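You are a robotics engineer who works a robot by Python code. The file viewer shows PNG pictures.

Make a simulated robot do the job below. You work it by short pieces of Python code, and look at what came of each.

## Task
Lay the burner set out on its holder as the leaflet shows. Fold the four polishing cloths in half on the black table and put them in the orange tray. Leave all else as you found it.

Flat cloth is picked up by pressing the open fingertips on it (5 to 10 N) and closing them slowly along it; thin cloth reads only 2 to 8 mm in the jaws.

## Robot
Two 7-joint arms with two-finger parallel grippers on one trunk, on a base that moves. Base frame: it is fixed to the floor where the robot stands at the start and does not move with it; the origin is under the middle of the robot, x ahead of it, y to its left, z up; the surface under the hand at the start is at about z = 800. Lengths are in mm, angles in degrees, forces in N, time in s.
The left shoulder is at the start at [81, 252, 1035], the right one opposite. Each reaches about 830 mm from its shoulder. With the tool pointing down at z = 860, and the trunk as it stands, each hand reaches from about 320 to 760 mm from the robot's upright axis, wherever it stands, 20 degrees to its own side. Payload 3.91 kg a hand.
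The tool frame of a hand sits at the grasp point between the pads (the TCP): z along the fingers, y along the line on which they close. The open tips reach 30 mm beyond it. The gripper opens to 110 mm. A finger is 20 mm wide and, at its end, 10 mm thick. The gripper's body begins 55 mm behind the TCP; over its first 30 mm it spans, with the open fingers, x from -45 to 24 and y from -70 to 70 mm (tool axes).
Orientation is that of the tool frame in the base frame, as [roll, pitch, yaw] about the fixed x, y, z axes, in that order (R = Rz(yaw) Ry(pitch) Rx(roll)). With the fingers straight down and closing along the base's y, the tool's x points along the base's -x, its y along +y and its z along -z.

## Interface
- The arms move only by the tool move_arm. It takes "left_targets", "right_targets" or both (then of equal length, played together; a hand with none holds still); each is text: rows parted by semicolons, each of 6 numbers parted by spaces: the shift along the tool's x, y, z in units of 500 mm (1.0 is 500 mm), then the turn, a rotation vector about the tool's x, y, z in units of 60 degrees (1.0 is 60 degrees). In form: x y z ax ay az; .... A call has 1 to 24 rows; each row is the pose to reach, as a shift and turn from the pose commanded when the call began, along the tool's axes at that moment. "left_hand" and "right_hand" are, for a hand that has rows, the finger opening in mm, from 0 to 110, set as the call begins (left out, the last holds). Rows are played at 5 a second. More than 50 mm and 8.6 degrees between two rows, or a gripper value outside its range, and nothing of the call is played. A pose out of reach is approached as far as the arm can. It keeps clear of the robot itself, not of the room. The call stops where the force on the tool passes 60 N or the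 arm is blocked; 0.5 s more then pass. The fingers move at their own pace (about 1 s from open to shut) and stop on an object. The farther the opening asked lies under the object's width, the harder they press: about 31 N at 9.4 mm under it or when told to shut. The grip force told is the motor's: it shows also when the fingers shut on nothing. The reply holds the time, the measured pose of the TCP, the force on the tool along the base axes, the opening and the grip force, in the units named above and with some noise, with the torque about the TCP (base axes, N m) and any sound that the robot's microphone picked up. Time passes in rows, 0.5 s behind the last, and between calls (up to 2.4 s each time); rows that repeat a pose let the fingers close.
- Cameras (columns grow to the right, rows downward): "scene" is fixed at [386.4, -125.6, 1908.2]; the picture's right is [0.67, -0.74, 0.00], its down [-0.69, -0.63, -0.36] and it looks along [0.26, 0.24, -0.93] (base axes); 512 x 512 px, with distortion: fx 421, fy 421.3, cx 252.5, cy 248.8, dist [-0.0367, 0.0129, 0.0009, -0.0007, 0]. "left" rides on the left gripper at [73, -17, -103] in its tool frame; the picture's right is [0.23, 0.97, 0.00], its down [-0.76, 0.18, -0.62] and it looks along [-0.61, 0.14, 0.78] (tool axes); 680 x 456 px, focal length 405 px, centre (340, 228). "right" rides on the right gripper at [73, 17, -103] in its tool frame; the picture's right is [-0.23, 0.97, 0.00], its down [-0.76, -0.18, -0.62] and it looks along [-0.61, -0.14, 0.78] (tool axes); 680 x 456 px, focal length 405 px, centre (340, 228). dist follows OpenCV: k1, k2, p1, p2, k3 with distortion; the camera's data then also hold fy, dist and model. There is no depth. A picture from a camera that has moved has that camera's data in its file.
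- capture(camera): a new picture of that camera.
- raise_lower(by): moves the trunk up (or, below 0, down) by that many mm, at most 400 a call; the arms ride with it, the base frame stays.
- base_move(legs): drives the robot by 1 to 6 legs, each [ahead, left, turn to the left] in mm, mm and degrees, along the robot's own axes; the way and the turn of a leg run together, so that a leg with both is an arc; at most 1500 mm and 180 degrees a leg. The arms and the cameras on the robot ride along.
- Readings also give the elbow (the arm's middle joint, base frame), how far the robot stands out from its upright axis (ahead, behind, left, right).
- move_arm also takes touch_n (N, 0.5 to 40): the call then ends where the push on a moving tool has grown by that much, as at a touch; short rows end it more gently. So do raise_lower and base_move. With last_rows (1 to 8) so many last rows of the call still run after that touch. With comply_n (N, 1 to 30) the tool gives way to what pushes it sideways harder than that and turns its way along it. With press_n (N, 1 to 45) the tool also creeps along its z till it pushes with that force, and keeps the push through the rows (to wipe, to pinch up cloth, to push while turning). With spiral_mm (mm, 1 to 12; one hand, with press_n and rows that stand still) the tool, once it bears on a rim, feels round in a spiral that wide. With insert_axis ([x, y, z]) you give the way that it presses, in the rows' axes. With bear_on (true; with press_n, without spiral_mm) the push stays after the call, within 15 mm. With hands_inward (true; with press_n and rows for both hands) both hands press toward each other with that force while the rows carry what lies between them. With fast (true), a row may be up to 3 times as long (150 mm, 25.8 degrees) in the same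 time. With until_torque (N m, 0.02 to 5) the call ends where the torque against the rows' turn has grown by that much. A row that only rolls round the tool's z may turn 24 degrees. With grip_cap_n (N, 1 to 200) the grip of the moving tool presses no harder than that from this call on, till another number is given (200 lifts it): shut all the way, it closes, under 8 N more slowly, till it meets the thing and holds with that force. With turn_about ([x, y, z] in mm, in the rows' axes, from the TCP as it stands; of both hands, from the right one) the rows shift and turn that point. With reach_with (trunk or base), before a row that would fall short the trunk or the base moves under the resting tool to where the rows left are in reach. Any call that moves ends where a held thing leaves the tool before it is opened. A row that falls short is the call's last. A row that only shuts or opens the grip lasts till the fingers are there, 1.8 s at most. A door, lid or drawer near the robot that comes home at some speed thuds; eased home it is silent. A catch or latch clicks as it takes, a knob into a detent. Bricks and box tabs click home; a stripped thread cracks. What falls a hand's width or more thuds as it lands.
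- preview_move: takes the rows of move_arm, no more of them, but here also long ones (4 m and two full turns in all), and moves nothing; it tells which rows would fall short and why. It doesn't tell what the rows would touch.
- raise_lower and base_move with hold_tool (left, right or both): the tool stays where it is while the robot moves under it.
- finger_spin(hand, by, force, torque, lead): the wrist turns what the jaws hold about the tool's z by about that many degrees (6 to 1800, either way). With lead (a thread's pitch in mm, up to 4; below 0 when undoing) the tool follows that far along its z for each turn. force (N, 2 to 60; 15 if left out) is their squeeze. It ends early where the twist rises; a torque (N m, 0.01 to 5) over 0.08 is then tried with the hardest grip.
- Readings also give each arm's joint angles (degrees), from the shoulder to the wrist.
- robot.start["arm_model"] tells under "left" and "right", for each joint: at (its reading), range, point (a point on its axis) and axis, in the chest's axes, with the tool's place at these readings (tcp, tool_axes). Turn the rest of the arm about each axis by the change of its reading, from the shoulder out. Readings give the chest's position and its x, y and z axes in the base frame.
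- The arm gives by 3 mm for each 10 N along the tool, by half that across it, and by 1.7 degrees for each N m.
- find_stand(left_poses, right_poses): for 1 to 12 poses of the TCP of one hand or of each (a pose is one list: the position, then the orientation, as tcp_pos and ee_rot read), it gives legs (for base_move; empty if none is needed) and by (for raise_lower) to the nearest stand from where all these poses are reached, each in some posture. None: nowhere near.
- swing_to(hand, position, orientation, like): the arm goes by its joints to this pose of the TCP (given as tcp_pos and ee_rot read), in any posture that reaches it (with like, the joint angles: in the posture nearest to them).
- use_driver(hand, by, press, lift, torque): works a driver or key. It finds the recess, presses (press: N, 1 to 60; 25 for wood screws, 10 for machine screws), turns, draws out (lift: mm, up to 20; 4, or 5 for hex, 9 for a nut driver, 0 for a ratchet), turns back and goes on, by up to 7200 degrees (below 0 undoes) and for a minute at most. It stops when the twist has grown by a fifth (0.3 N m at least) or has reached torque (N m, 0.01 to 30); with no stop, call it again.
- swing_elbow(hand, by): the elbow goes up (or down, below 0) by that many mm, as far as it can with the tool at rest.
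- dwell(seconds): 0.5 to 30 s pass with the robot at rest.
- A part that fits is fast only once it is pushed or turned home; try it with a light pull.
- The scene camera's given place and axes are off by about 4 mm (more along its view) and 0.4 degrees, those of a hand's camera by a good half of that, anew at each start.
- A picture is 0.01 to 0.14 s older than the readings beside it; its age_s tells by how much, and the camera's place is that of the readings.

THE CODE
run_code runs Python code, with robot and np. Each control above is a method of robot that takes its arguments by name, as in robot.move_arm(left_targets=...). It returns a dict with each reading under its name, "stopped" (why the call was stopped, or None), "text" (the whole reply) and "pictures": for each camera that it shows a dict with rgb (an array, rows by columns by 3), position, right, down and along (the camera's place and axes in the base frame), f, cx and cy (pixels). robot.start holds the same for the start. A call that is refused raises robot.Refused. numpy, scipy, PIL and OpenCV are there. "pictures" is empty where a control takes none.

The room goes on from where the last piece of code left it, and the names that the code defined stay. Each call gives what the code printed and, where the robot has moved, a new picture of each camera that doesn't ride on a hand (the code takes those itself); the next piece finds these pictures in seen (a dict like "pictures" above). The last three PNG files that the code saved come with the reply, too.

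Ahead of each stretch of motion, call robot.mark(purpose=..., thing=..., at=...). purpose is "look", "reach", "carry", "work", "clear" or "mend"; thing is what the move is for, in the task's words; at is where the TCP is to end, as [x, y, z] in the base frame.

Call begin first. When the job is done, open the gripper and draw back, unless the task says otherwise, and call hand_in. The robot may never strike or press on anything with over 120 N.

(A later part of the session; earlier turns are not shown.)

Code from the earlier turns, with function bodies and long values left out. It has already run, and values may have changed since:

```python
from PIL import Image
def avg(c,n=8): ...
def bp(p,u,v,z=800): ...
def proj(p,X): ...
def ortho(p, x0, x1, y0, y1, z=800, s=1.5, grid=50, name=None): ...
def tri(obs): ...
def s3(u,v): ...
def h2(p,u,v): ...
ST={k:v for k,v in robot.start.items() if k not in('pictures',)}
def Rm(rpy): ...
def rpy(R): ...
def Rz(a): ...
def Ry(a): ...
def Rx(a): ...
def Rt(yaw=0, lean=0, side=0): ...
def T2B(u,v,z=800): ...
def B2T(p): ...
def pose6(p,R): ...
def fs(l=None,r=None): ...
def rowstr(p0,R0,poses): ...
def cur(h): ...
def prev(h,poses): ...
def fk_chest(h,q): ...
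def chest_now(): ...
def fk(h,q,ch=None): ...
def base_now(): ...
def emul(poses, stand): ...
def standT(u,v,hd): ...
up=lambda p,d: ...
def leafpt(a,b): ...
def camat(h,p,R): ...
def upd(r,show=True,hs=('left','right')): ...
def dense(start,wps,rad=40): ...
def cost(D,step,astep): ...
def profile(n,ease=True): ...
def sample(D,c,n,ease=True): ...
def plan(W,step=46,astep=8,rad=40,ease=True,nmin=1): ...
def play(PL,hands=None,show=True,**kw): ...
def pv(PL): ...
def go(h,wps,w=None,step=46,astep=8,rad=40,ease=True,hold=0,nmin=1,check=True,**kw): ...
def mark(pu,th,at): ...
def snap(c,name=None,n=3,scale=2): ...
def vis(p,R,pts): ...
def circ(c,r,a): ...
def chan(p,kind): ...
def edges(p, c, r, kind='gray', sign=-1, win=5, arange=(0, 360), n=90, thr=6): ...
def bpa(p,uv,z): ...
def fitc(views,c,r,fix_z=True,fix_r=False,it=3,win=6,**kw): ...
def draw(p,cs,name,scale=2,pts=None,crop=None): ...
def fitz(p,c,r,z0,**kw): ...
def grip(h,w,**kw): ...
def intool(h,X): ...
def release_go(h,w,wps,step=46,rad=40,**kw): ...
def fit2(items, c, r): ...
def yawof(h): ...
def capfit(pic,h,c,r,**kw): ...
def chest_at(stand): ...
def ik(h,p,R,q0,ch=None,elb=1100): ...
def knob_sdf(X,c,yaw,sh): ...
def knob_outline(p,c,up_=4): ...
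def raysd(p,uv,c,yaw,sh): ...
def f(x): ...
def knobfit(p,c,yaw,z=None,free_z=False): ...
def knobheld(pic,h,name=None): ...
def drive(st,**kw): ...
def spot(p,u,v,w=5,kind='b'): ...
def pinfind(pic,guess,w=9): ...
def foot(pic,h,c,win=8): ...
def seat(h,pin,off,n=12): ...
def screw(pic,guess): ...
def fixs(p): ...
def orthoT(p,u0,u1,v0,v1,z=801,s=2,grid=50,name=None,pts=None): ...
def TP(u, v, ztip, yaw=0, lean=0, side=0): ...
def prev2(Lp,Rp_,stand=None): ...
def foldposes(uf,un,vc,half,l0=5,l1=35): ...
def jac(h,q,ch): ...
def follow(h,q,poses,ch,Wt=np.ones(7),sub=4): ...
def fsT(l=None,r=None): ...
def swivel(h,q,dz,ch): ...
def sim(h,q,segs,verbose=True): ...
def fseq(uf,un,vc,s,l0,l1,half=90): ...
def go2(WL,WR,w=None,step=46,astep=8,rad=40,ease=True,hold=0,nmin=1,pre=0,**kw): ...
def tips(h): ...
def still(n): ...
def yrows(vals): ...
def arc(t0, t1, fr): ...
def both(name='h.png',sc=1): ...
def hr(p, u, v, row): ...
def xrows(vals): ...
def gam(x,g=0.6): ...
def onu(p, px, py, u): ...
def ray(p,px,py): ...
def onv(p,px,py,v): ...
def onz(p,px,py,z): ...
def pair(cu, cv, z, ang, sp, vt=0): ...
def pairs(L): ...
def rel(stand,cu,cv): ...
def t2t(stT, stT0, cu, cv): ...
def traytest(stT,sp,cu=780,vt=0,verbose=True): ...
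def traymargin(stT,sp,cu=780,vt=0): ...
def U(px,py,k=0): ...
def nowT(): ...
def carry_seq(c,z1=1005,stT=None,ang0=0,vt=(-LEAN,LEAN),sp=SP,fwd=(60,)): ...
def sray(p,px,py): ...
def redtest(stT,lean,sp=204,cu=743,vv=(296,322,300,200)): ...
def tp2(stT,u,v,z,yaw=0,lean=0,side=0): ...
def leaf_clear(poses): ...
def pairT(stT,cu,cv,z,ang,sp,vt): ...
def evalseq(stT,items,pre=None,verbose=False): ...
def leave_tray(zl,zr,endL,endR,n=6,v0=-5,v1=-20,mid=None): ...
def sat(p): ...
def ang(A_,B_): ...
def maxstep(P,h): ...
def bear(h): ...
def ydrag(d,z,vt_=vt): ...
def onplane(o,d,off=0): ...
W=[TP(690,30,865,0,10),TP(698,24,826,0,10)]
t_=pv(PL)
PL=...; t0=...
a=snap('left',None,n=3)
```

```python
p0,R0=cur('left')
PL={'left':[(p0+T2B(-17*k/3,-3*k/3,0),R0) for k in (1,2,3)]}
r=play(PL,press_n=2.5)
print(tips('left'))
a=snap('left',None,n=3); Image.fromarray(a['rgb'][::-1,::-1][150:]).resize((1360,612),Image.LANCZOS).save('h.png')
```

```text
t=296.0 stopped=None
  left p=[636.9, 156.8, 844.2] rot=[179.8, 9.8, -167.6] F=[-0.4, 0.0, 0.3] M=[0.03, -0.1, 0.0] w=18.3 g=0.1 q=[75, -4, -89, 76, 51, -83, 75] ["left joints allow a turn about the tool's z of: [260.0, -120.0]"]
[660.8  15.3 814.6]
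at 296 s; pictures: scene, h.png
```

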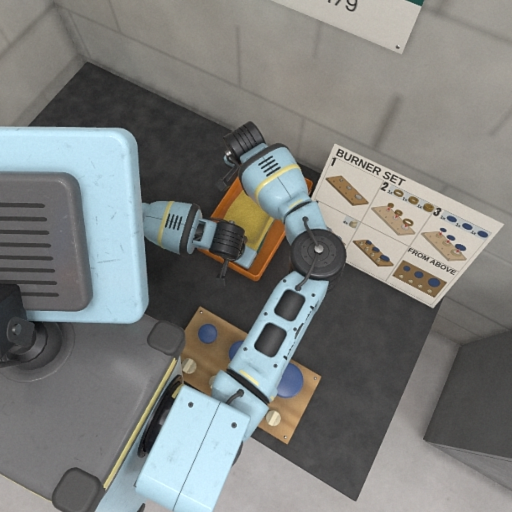

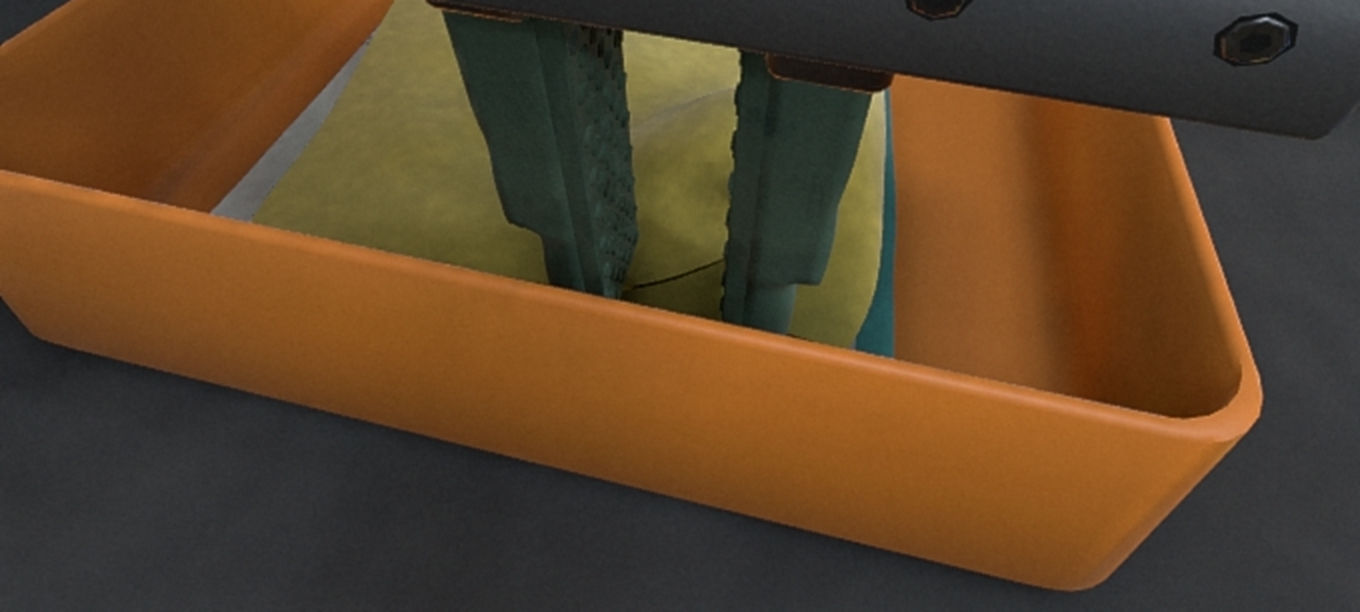

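```python
mark('clear','yellow polishing cloth',T2B(625,50,980))
r=go('left',[TP(660,16,872,0,10),TP(630,50,950,0,10)],step=36,rad=25)
print(tips('left'))
a=snap('left',None,n=8); A=a['rgb'][::-1,::-1]
Image.fromarray(A[250:456,200:520]).resize((320*4,206*4),Image.BICUBIC).save('z.png')
s=snap('scene',None,n=8); Image.fromarray(s['rgb'][190:290,190:290]).resize((1000,1000),Image.BICUBIC).save('s.png')
```

```text
t=297.7 stopped=None
  left p=[598.8, 185.5, 979.4] rot=[-179.7, 10.1, -167.1] F=[-0.6, -0.2, -0.1] M=[0.03, -0.08, 0.0] w=18.3 g=0.2 q=[84, 4, -80, 99, 60, -100, 84] ["left joints allow a turn about the tool's z of: [260.0, -100.0]"]
[630.   51.4 949.9]
at 298 s; pictures: scene, z.png, s.png
```

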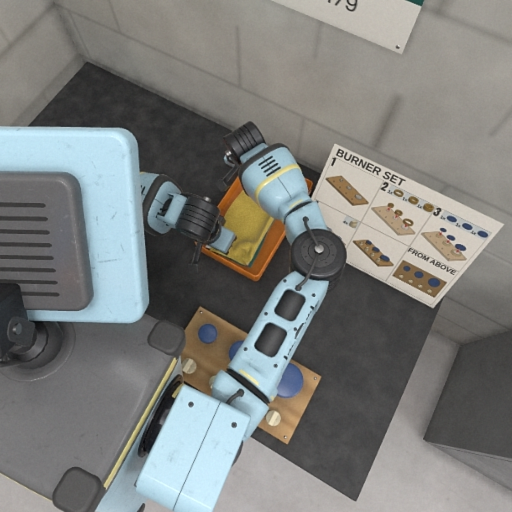

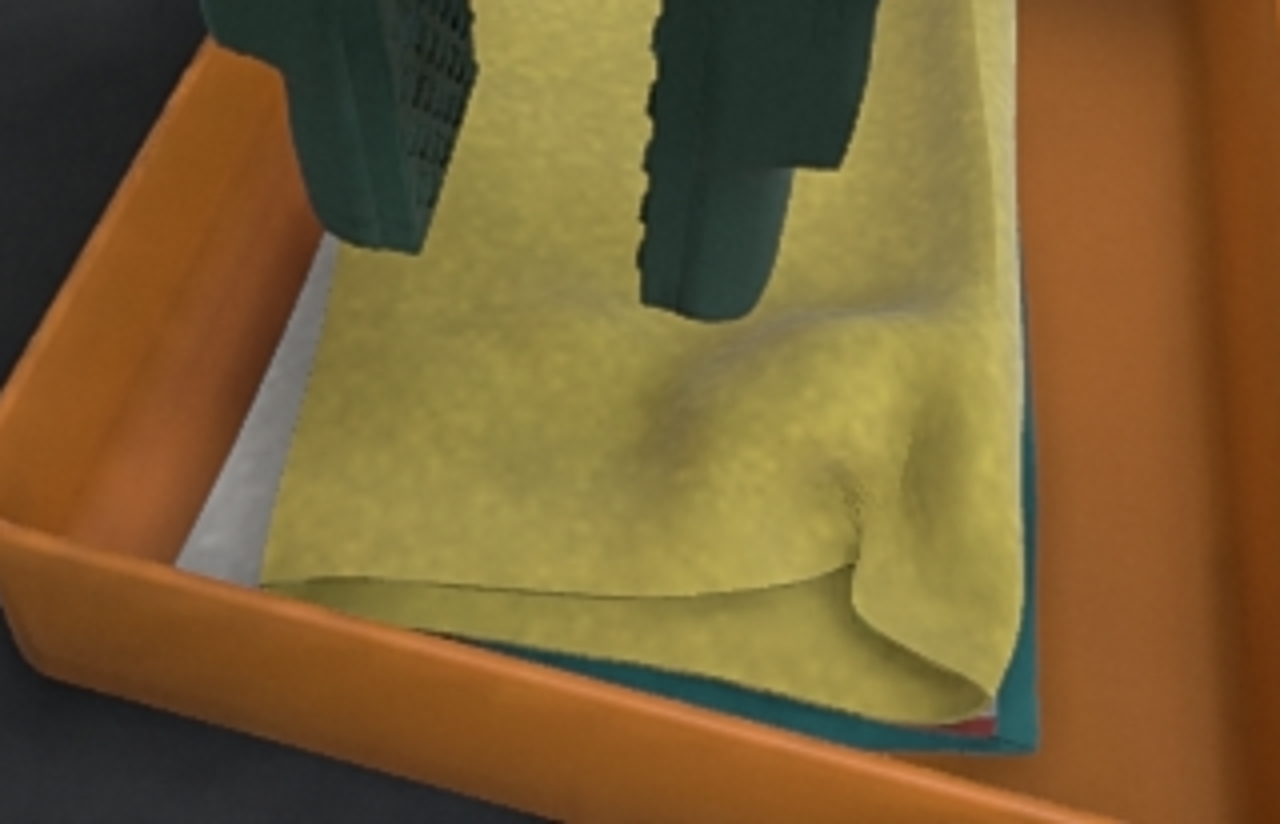

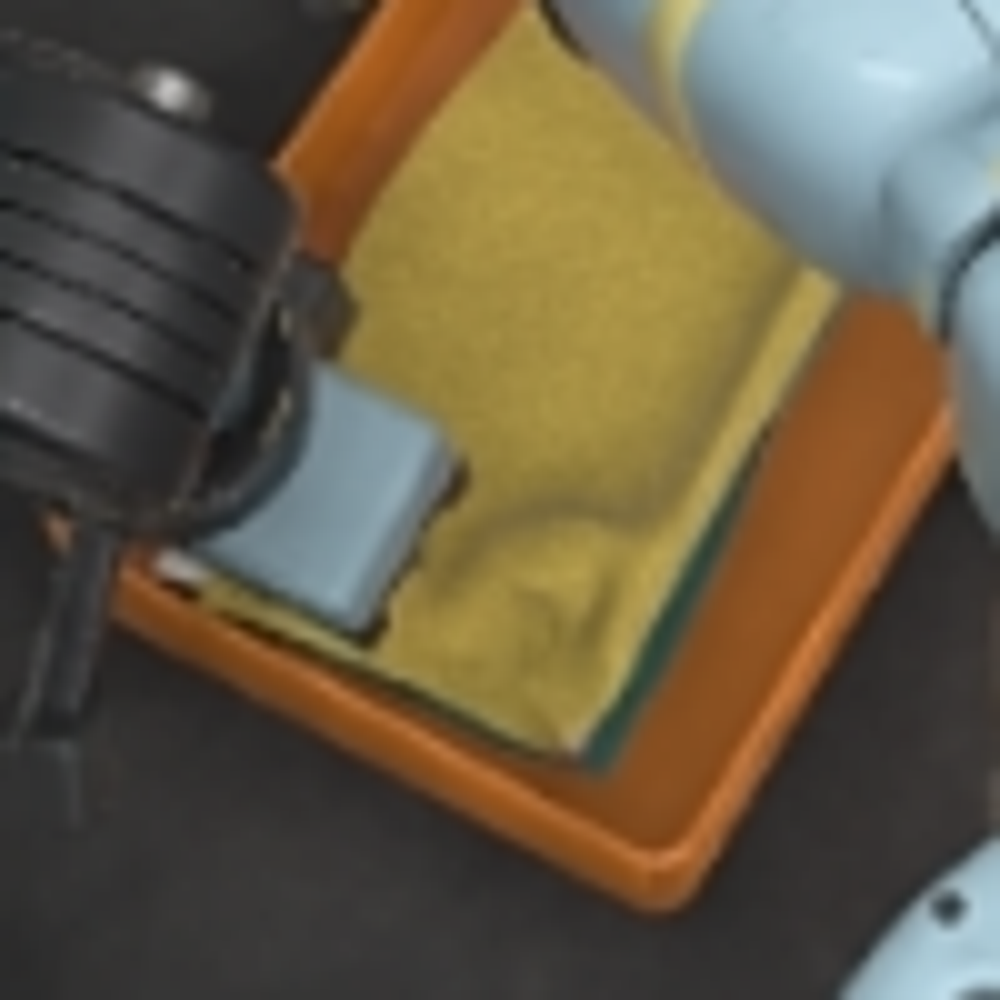

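```python
mark('clear','polishing cloths in the orange tray',T2B(395,290,1010))
r=go2([TP(605,70,985,0,10)],[TP(805,60,985,0,10)],w=70,step=36)
r=drive(standT(20,290,10))
print(r['stopped'],tips('left'),tips('right'),ST['left_width'],ST['right_width'])
s=snap('scene',None,n=8)
Image.fromarray(s['rgb'][130:460,150:400]).resize((1000,1320),Image.LANCZOS).save('s.png')
orthoT(s,580,1000,-120,240,z=822,s=2,name='o.png')
```

```text
t=298.7 stopped=None
  left p=[571.1, 198.3, 1014.8] rot=[-179.8, 10.0, -167.6] F=[-0.9, -0.4, -0.1] M=[0.05, -0.12, 0.0] w=69.8 g=0.1 q=[90, 8, -82, 108, 68, -100, 90]
  right p=[767.8, 231.9, 1014.6] rot=[179.7, 9.8, -167.8] F=[-0.1, 0.0, 0.0] M=[0.02, -0.01, 0.01] w=69.8 g=0.0 q=[104, 17, -95, 76, -98, 81, -113] ["left joints allow a turn about the tool's z of: [260.0, -90.0]", "right joints allow a turn about the tool's z of: [290.0, -50.0]"]
t=301.8 stopped=None
  left p=[311.4, 382.3, 1014.8] rot=[-179.8, 10.0, -163.5] F=[-0.7, -0.6, 0.1] M=[0.07, -0.08, 0.01] w=69.8 g=0.1 q=[90, 7, -82, 108, 68, -100, 90]
  right p=[505.2, 430.1, 1015.4] rot=[179.9, 9.9, -163.4] F=[-0.1, -0.2, 0.1] M=[0.03, -0.01, 0.02] w=69.8 g=0.1 q=[104, 17, -95, 76, -98, 81, -113] 
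base [-46.7 282.   22.8] [ 15.4 285.4   0. ] chest [-40.5, 280.4, 1235.2] out [600.0, 280.0, 330.0, 390.0]
None [392.  306.1 985.3] [591.5 311.  985.8] 69.8 69.8
at 302 s; pictures: scene, s.png, o.png
```

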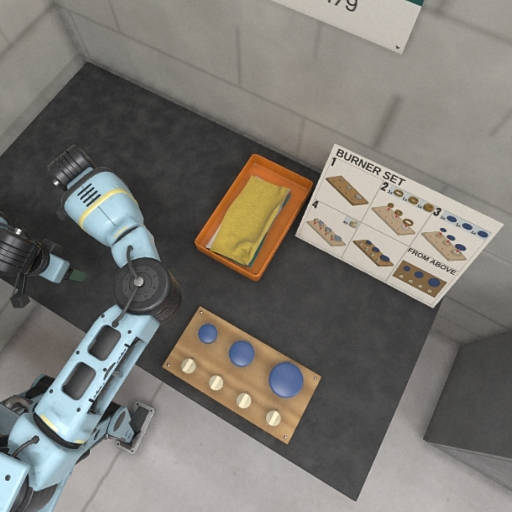

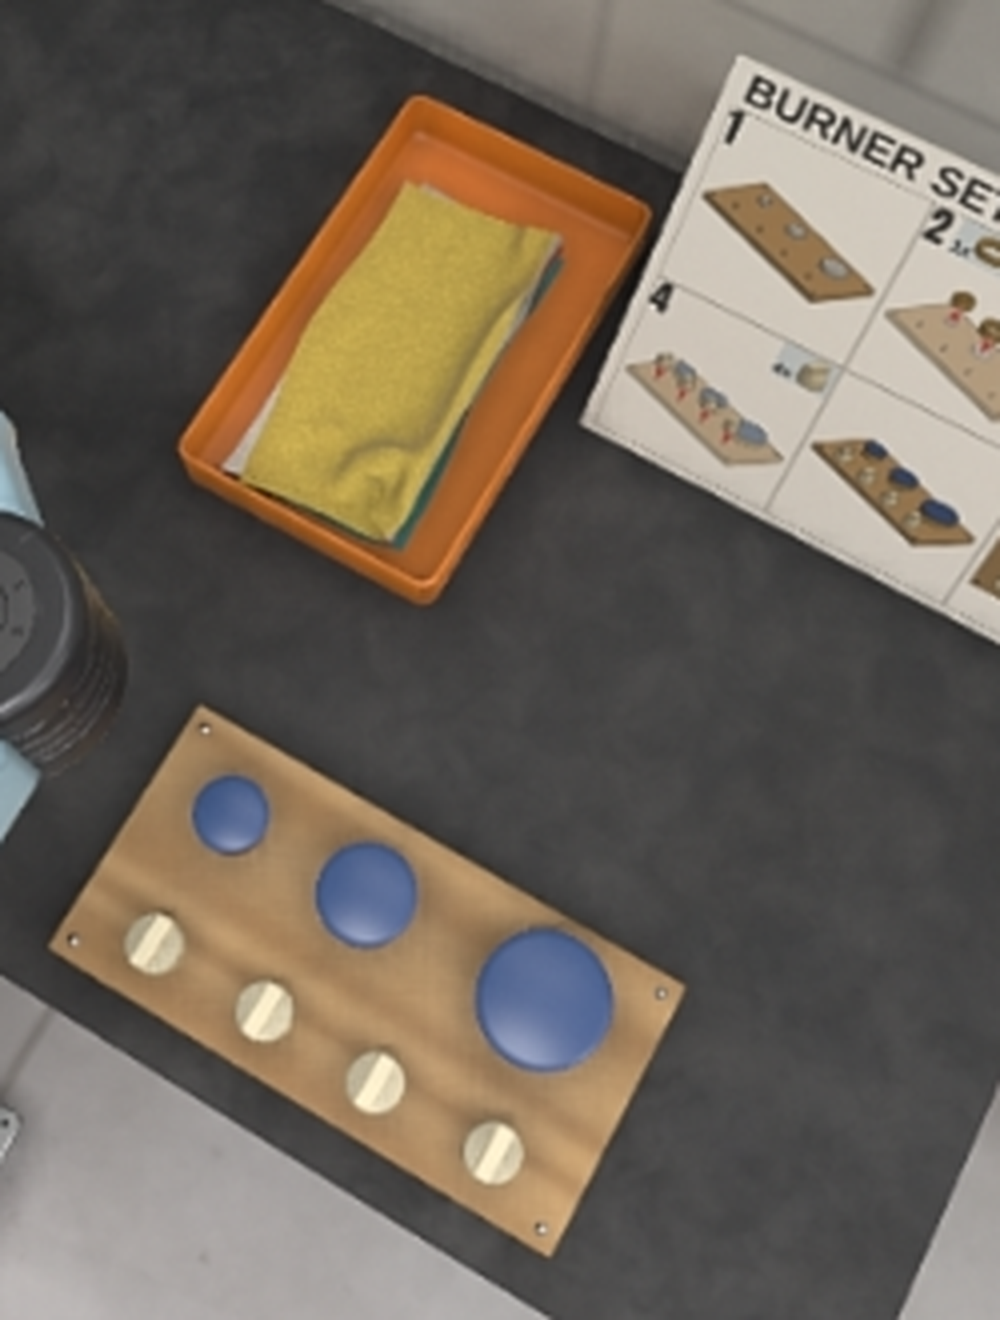

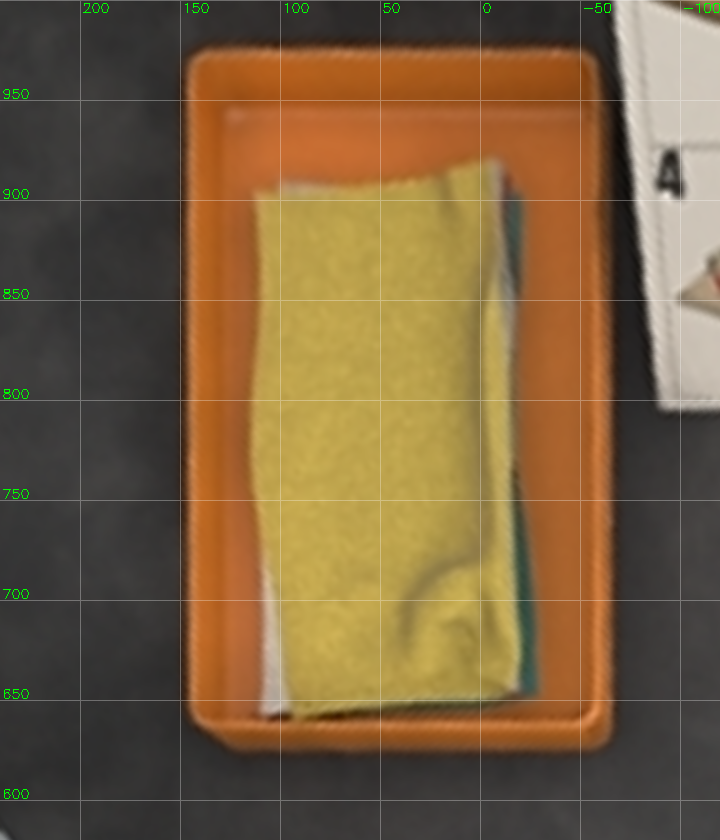

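Request:
hand_in()

```text
Handed in.
```

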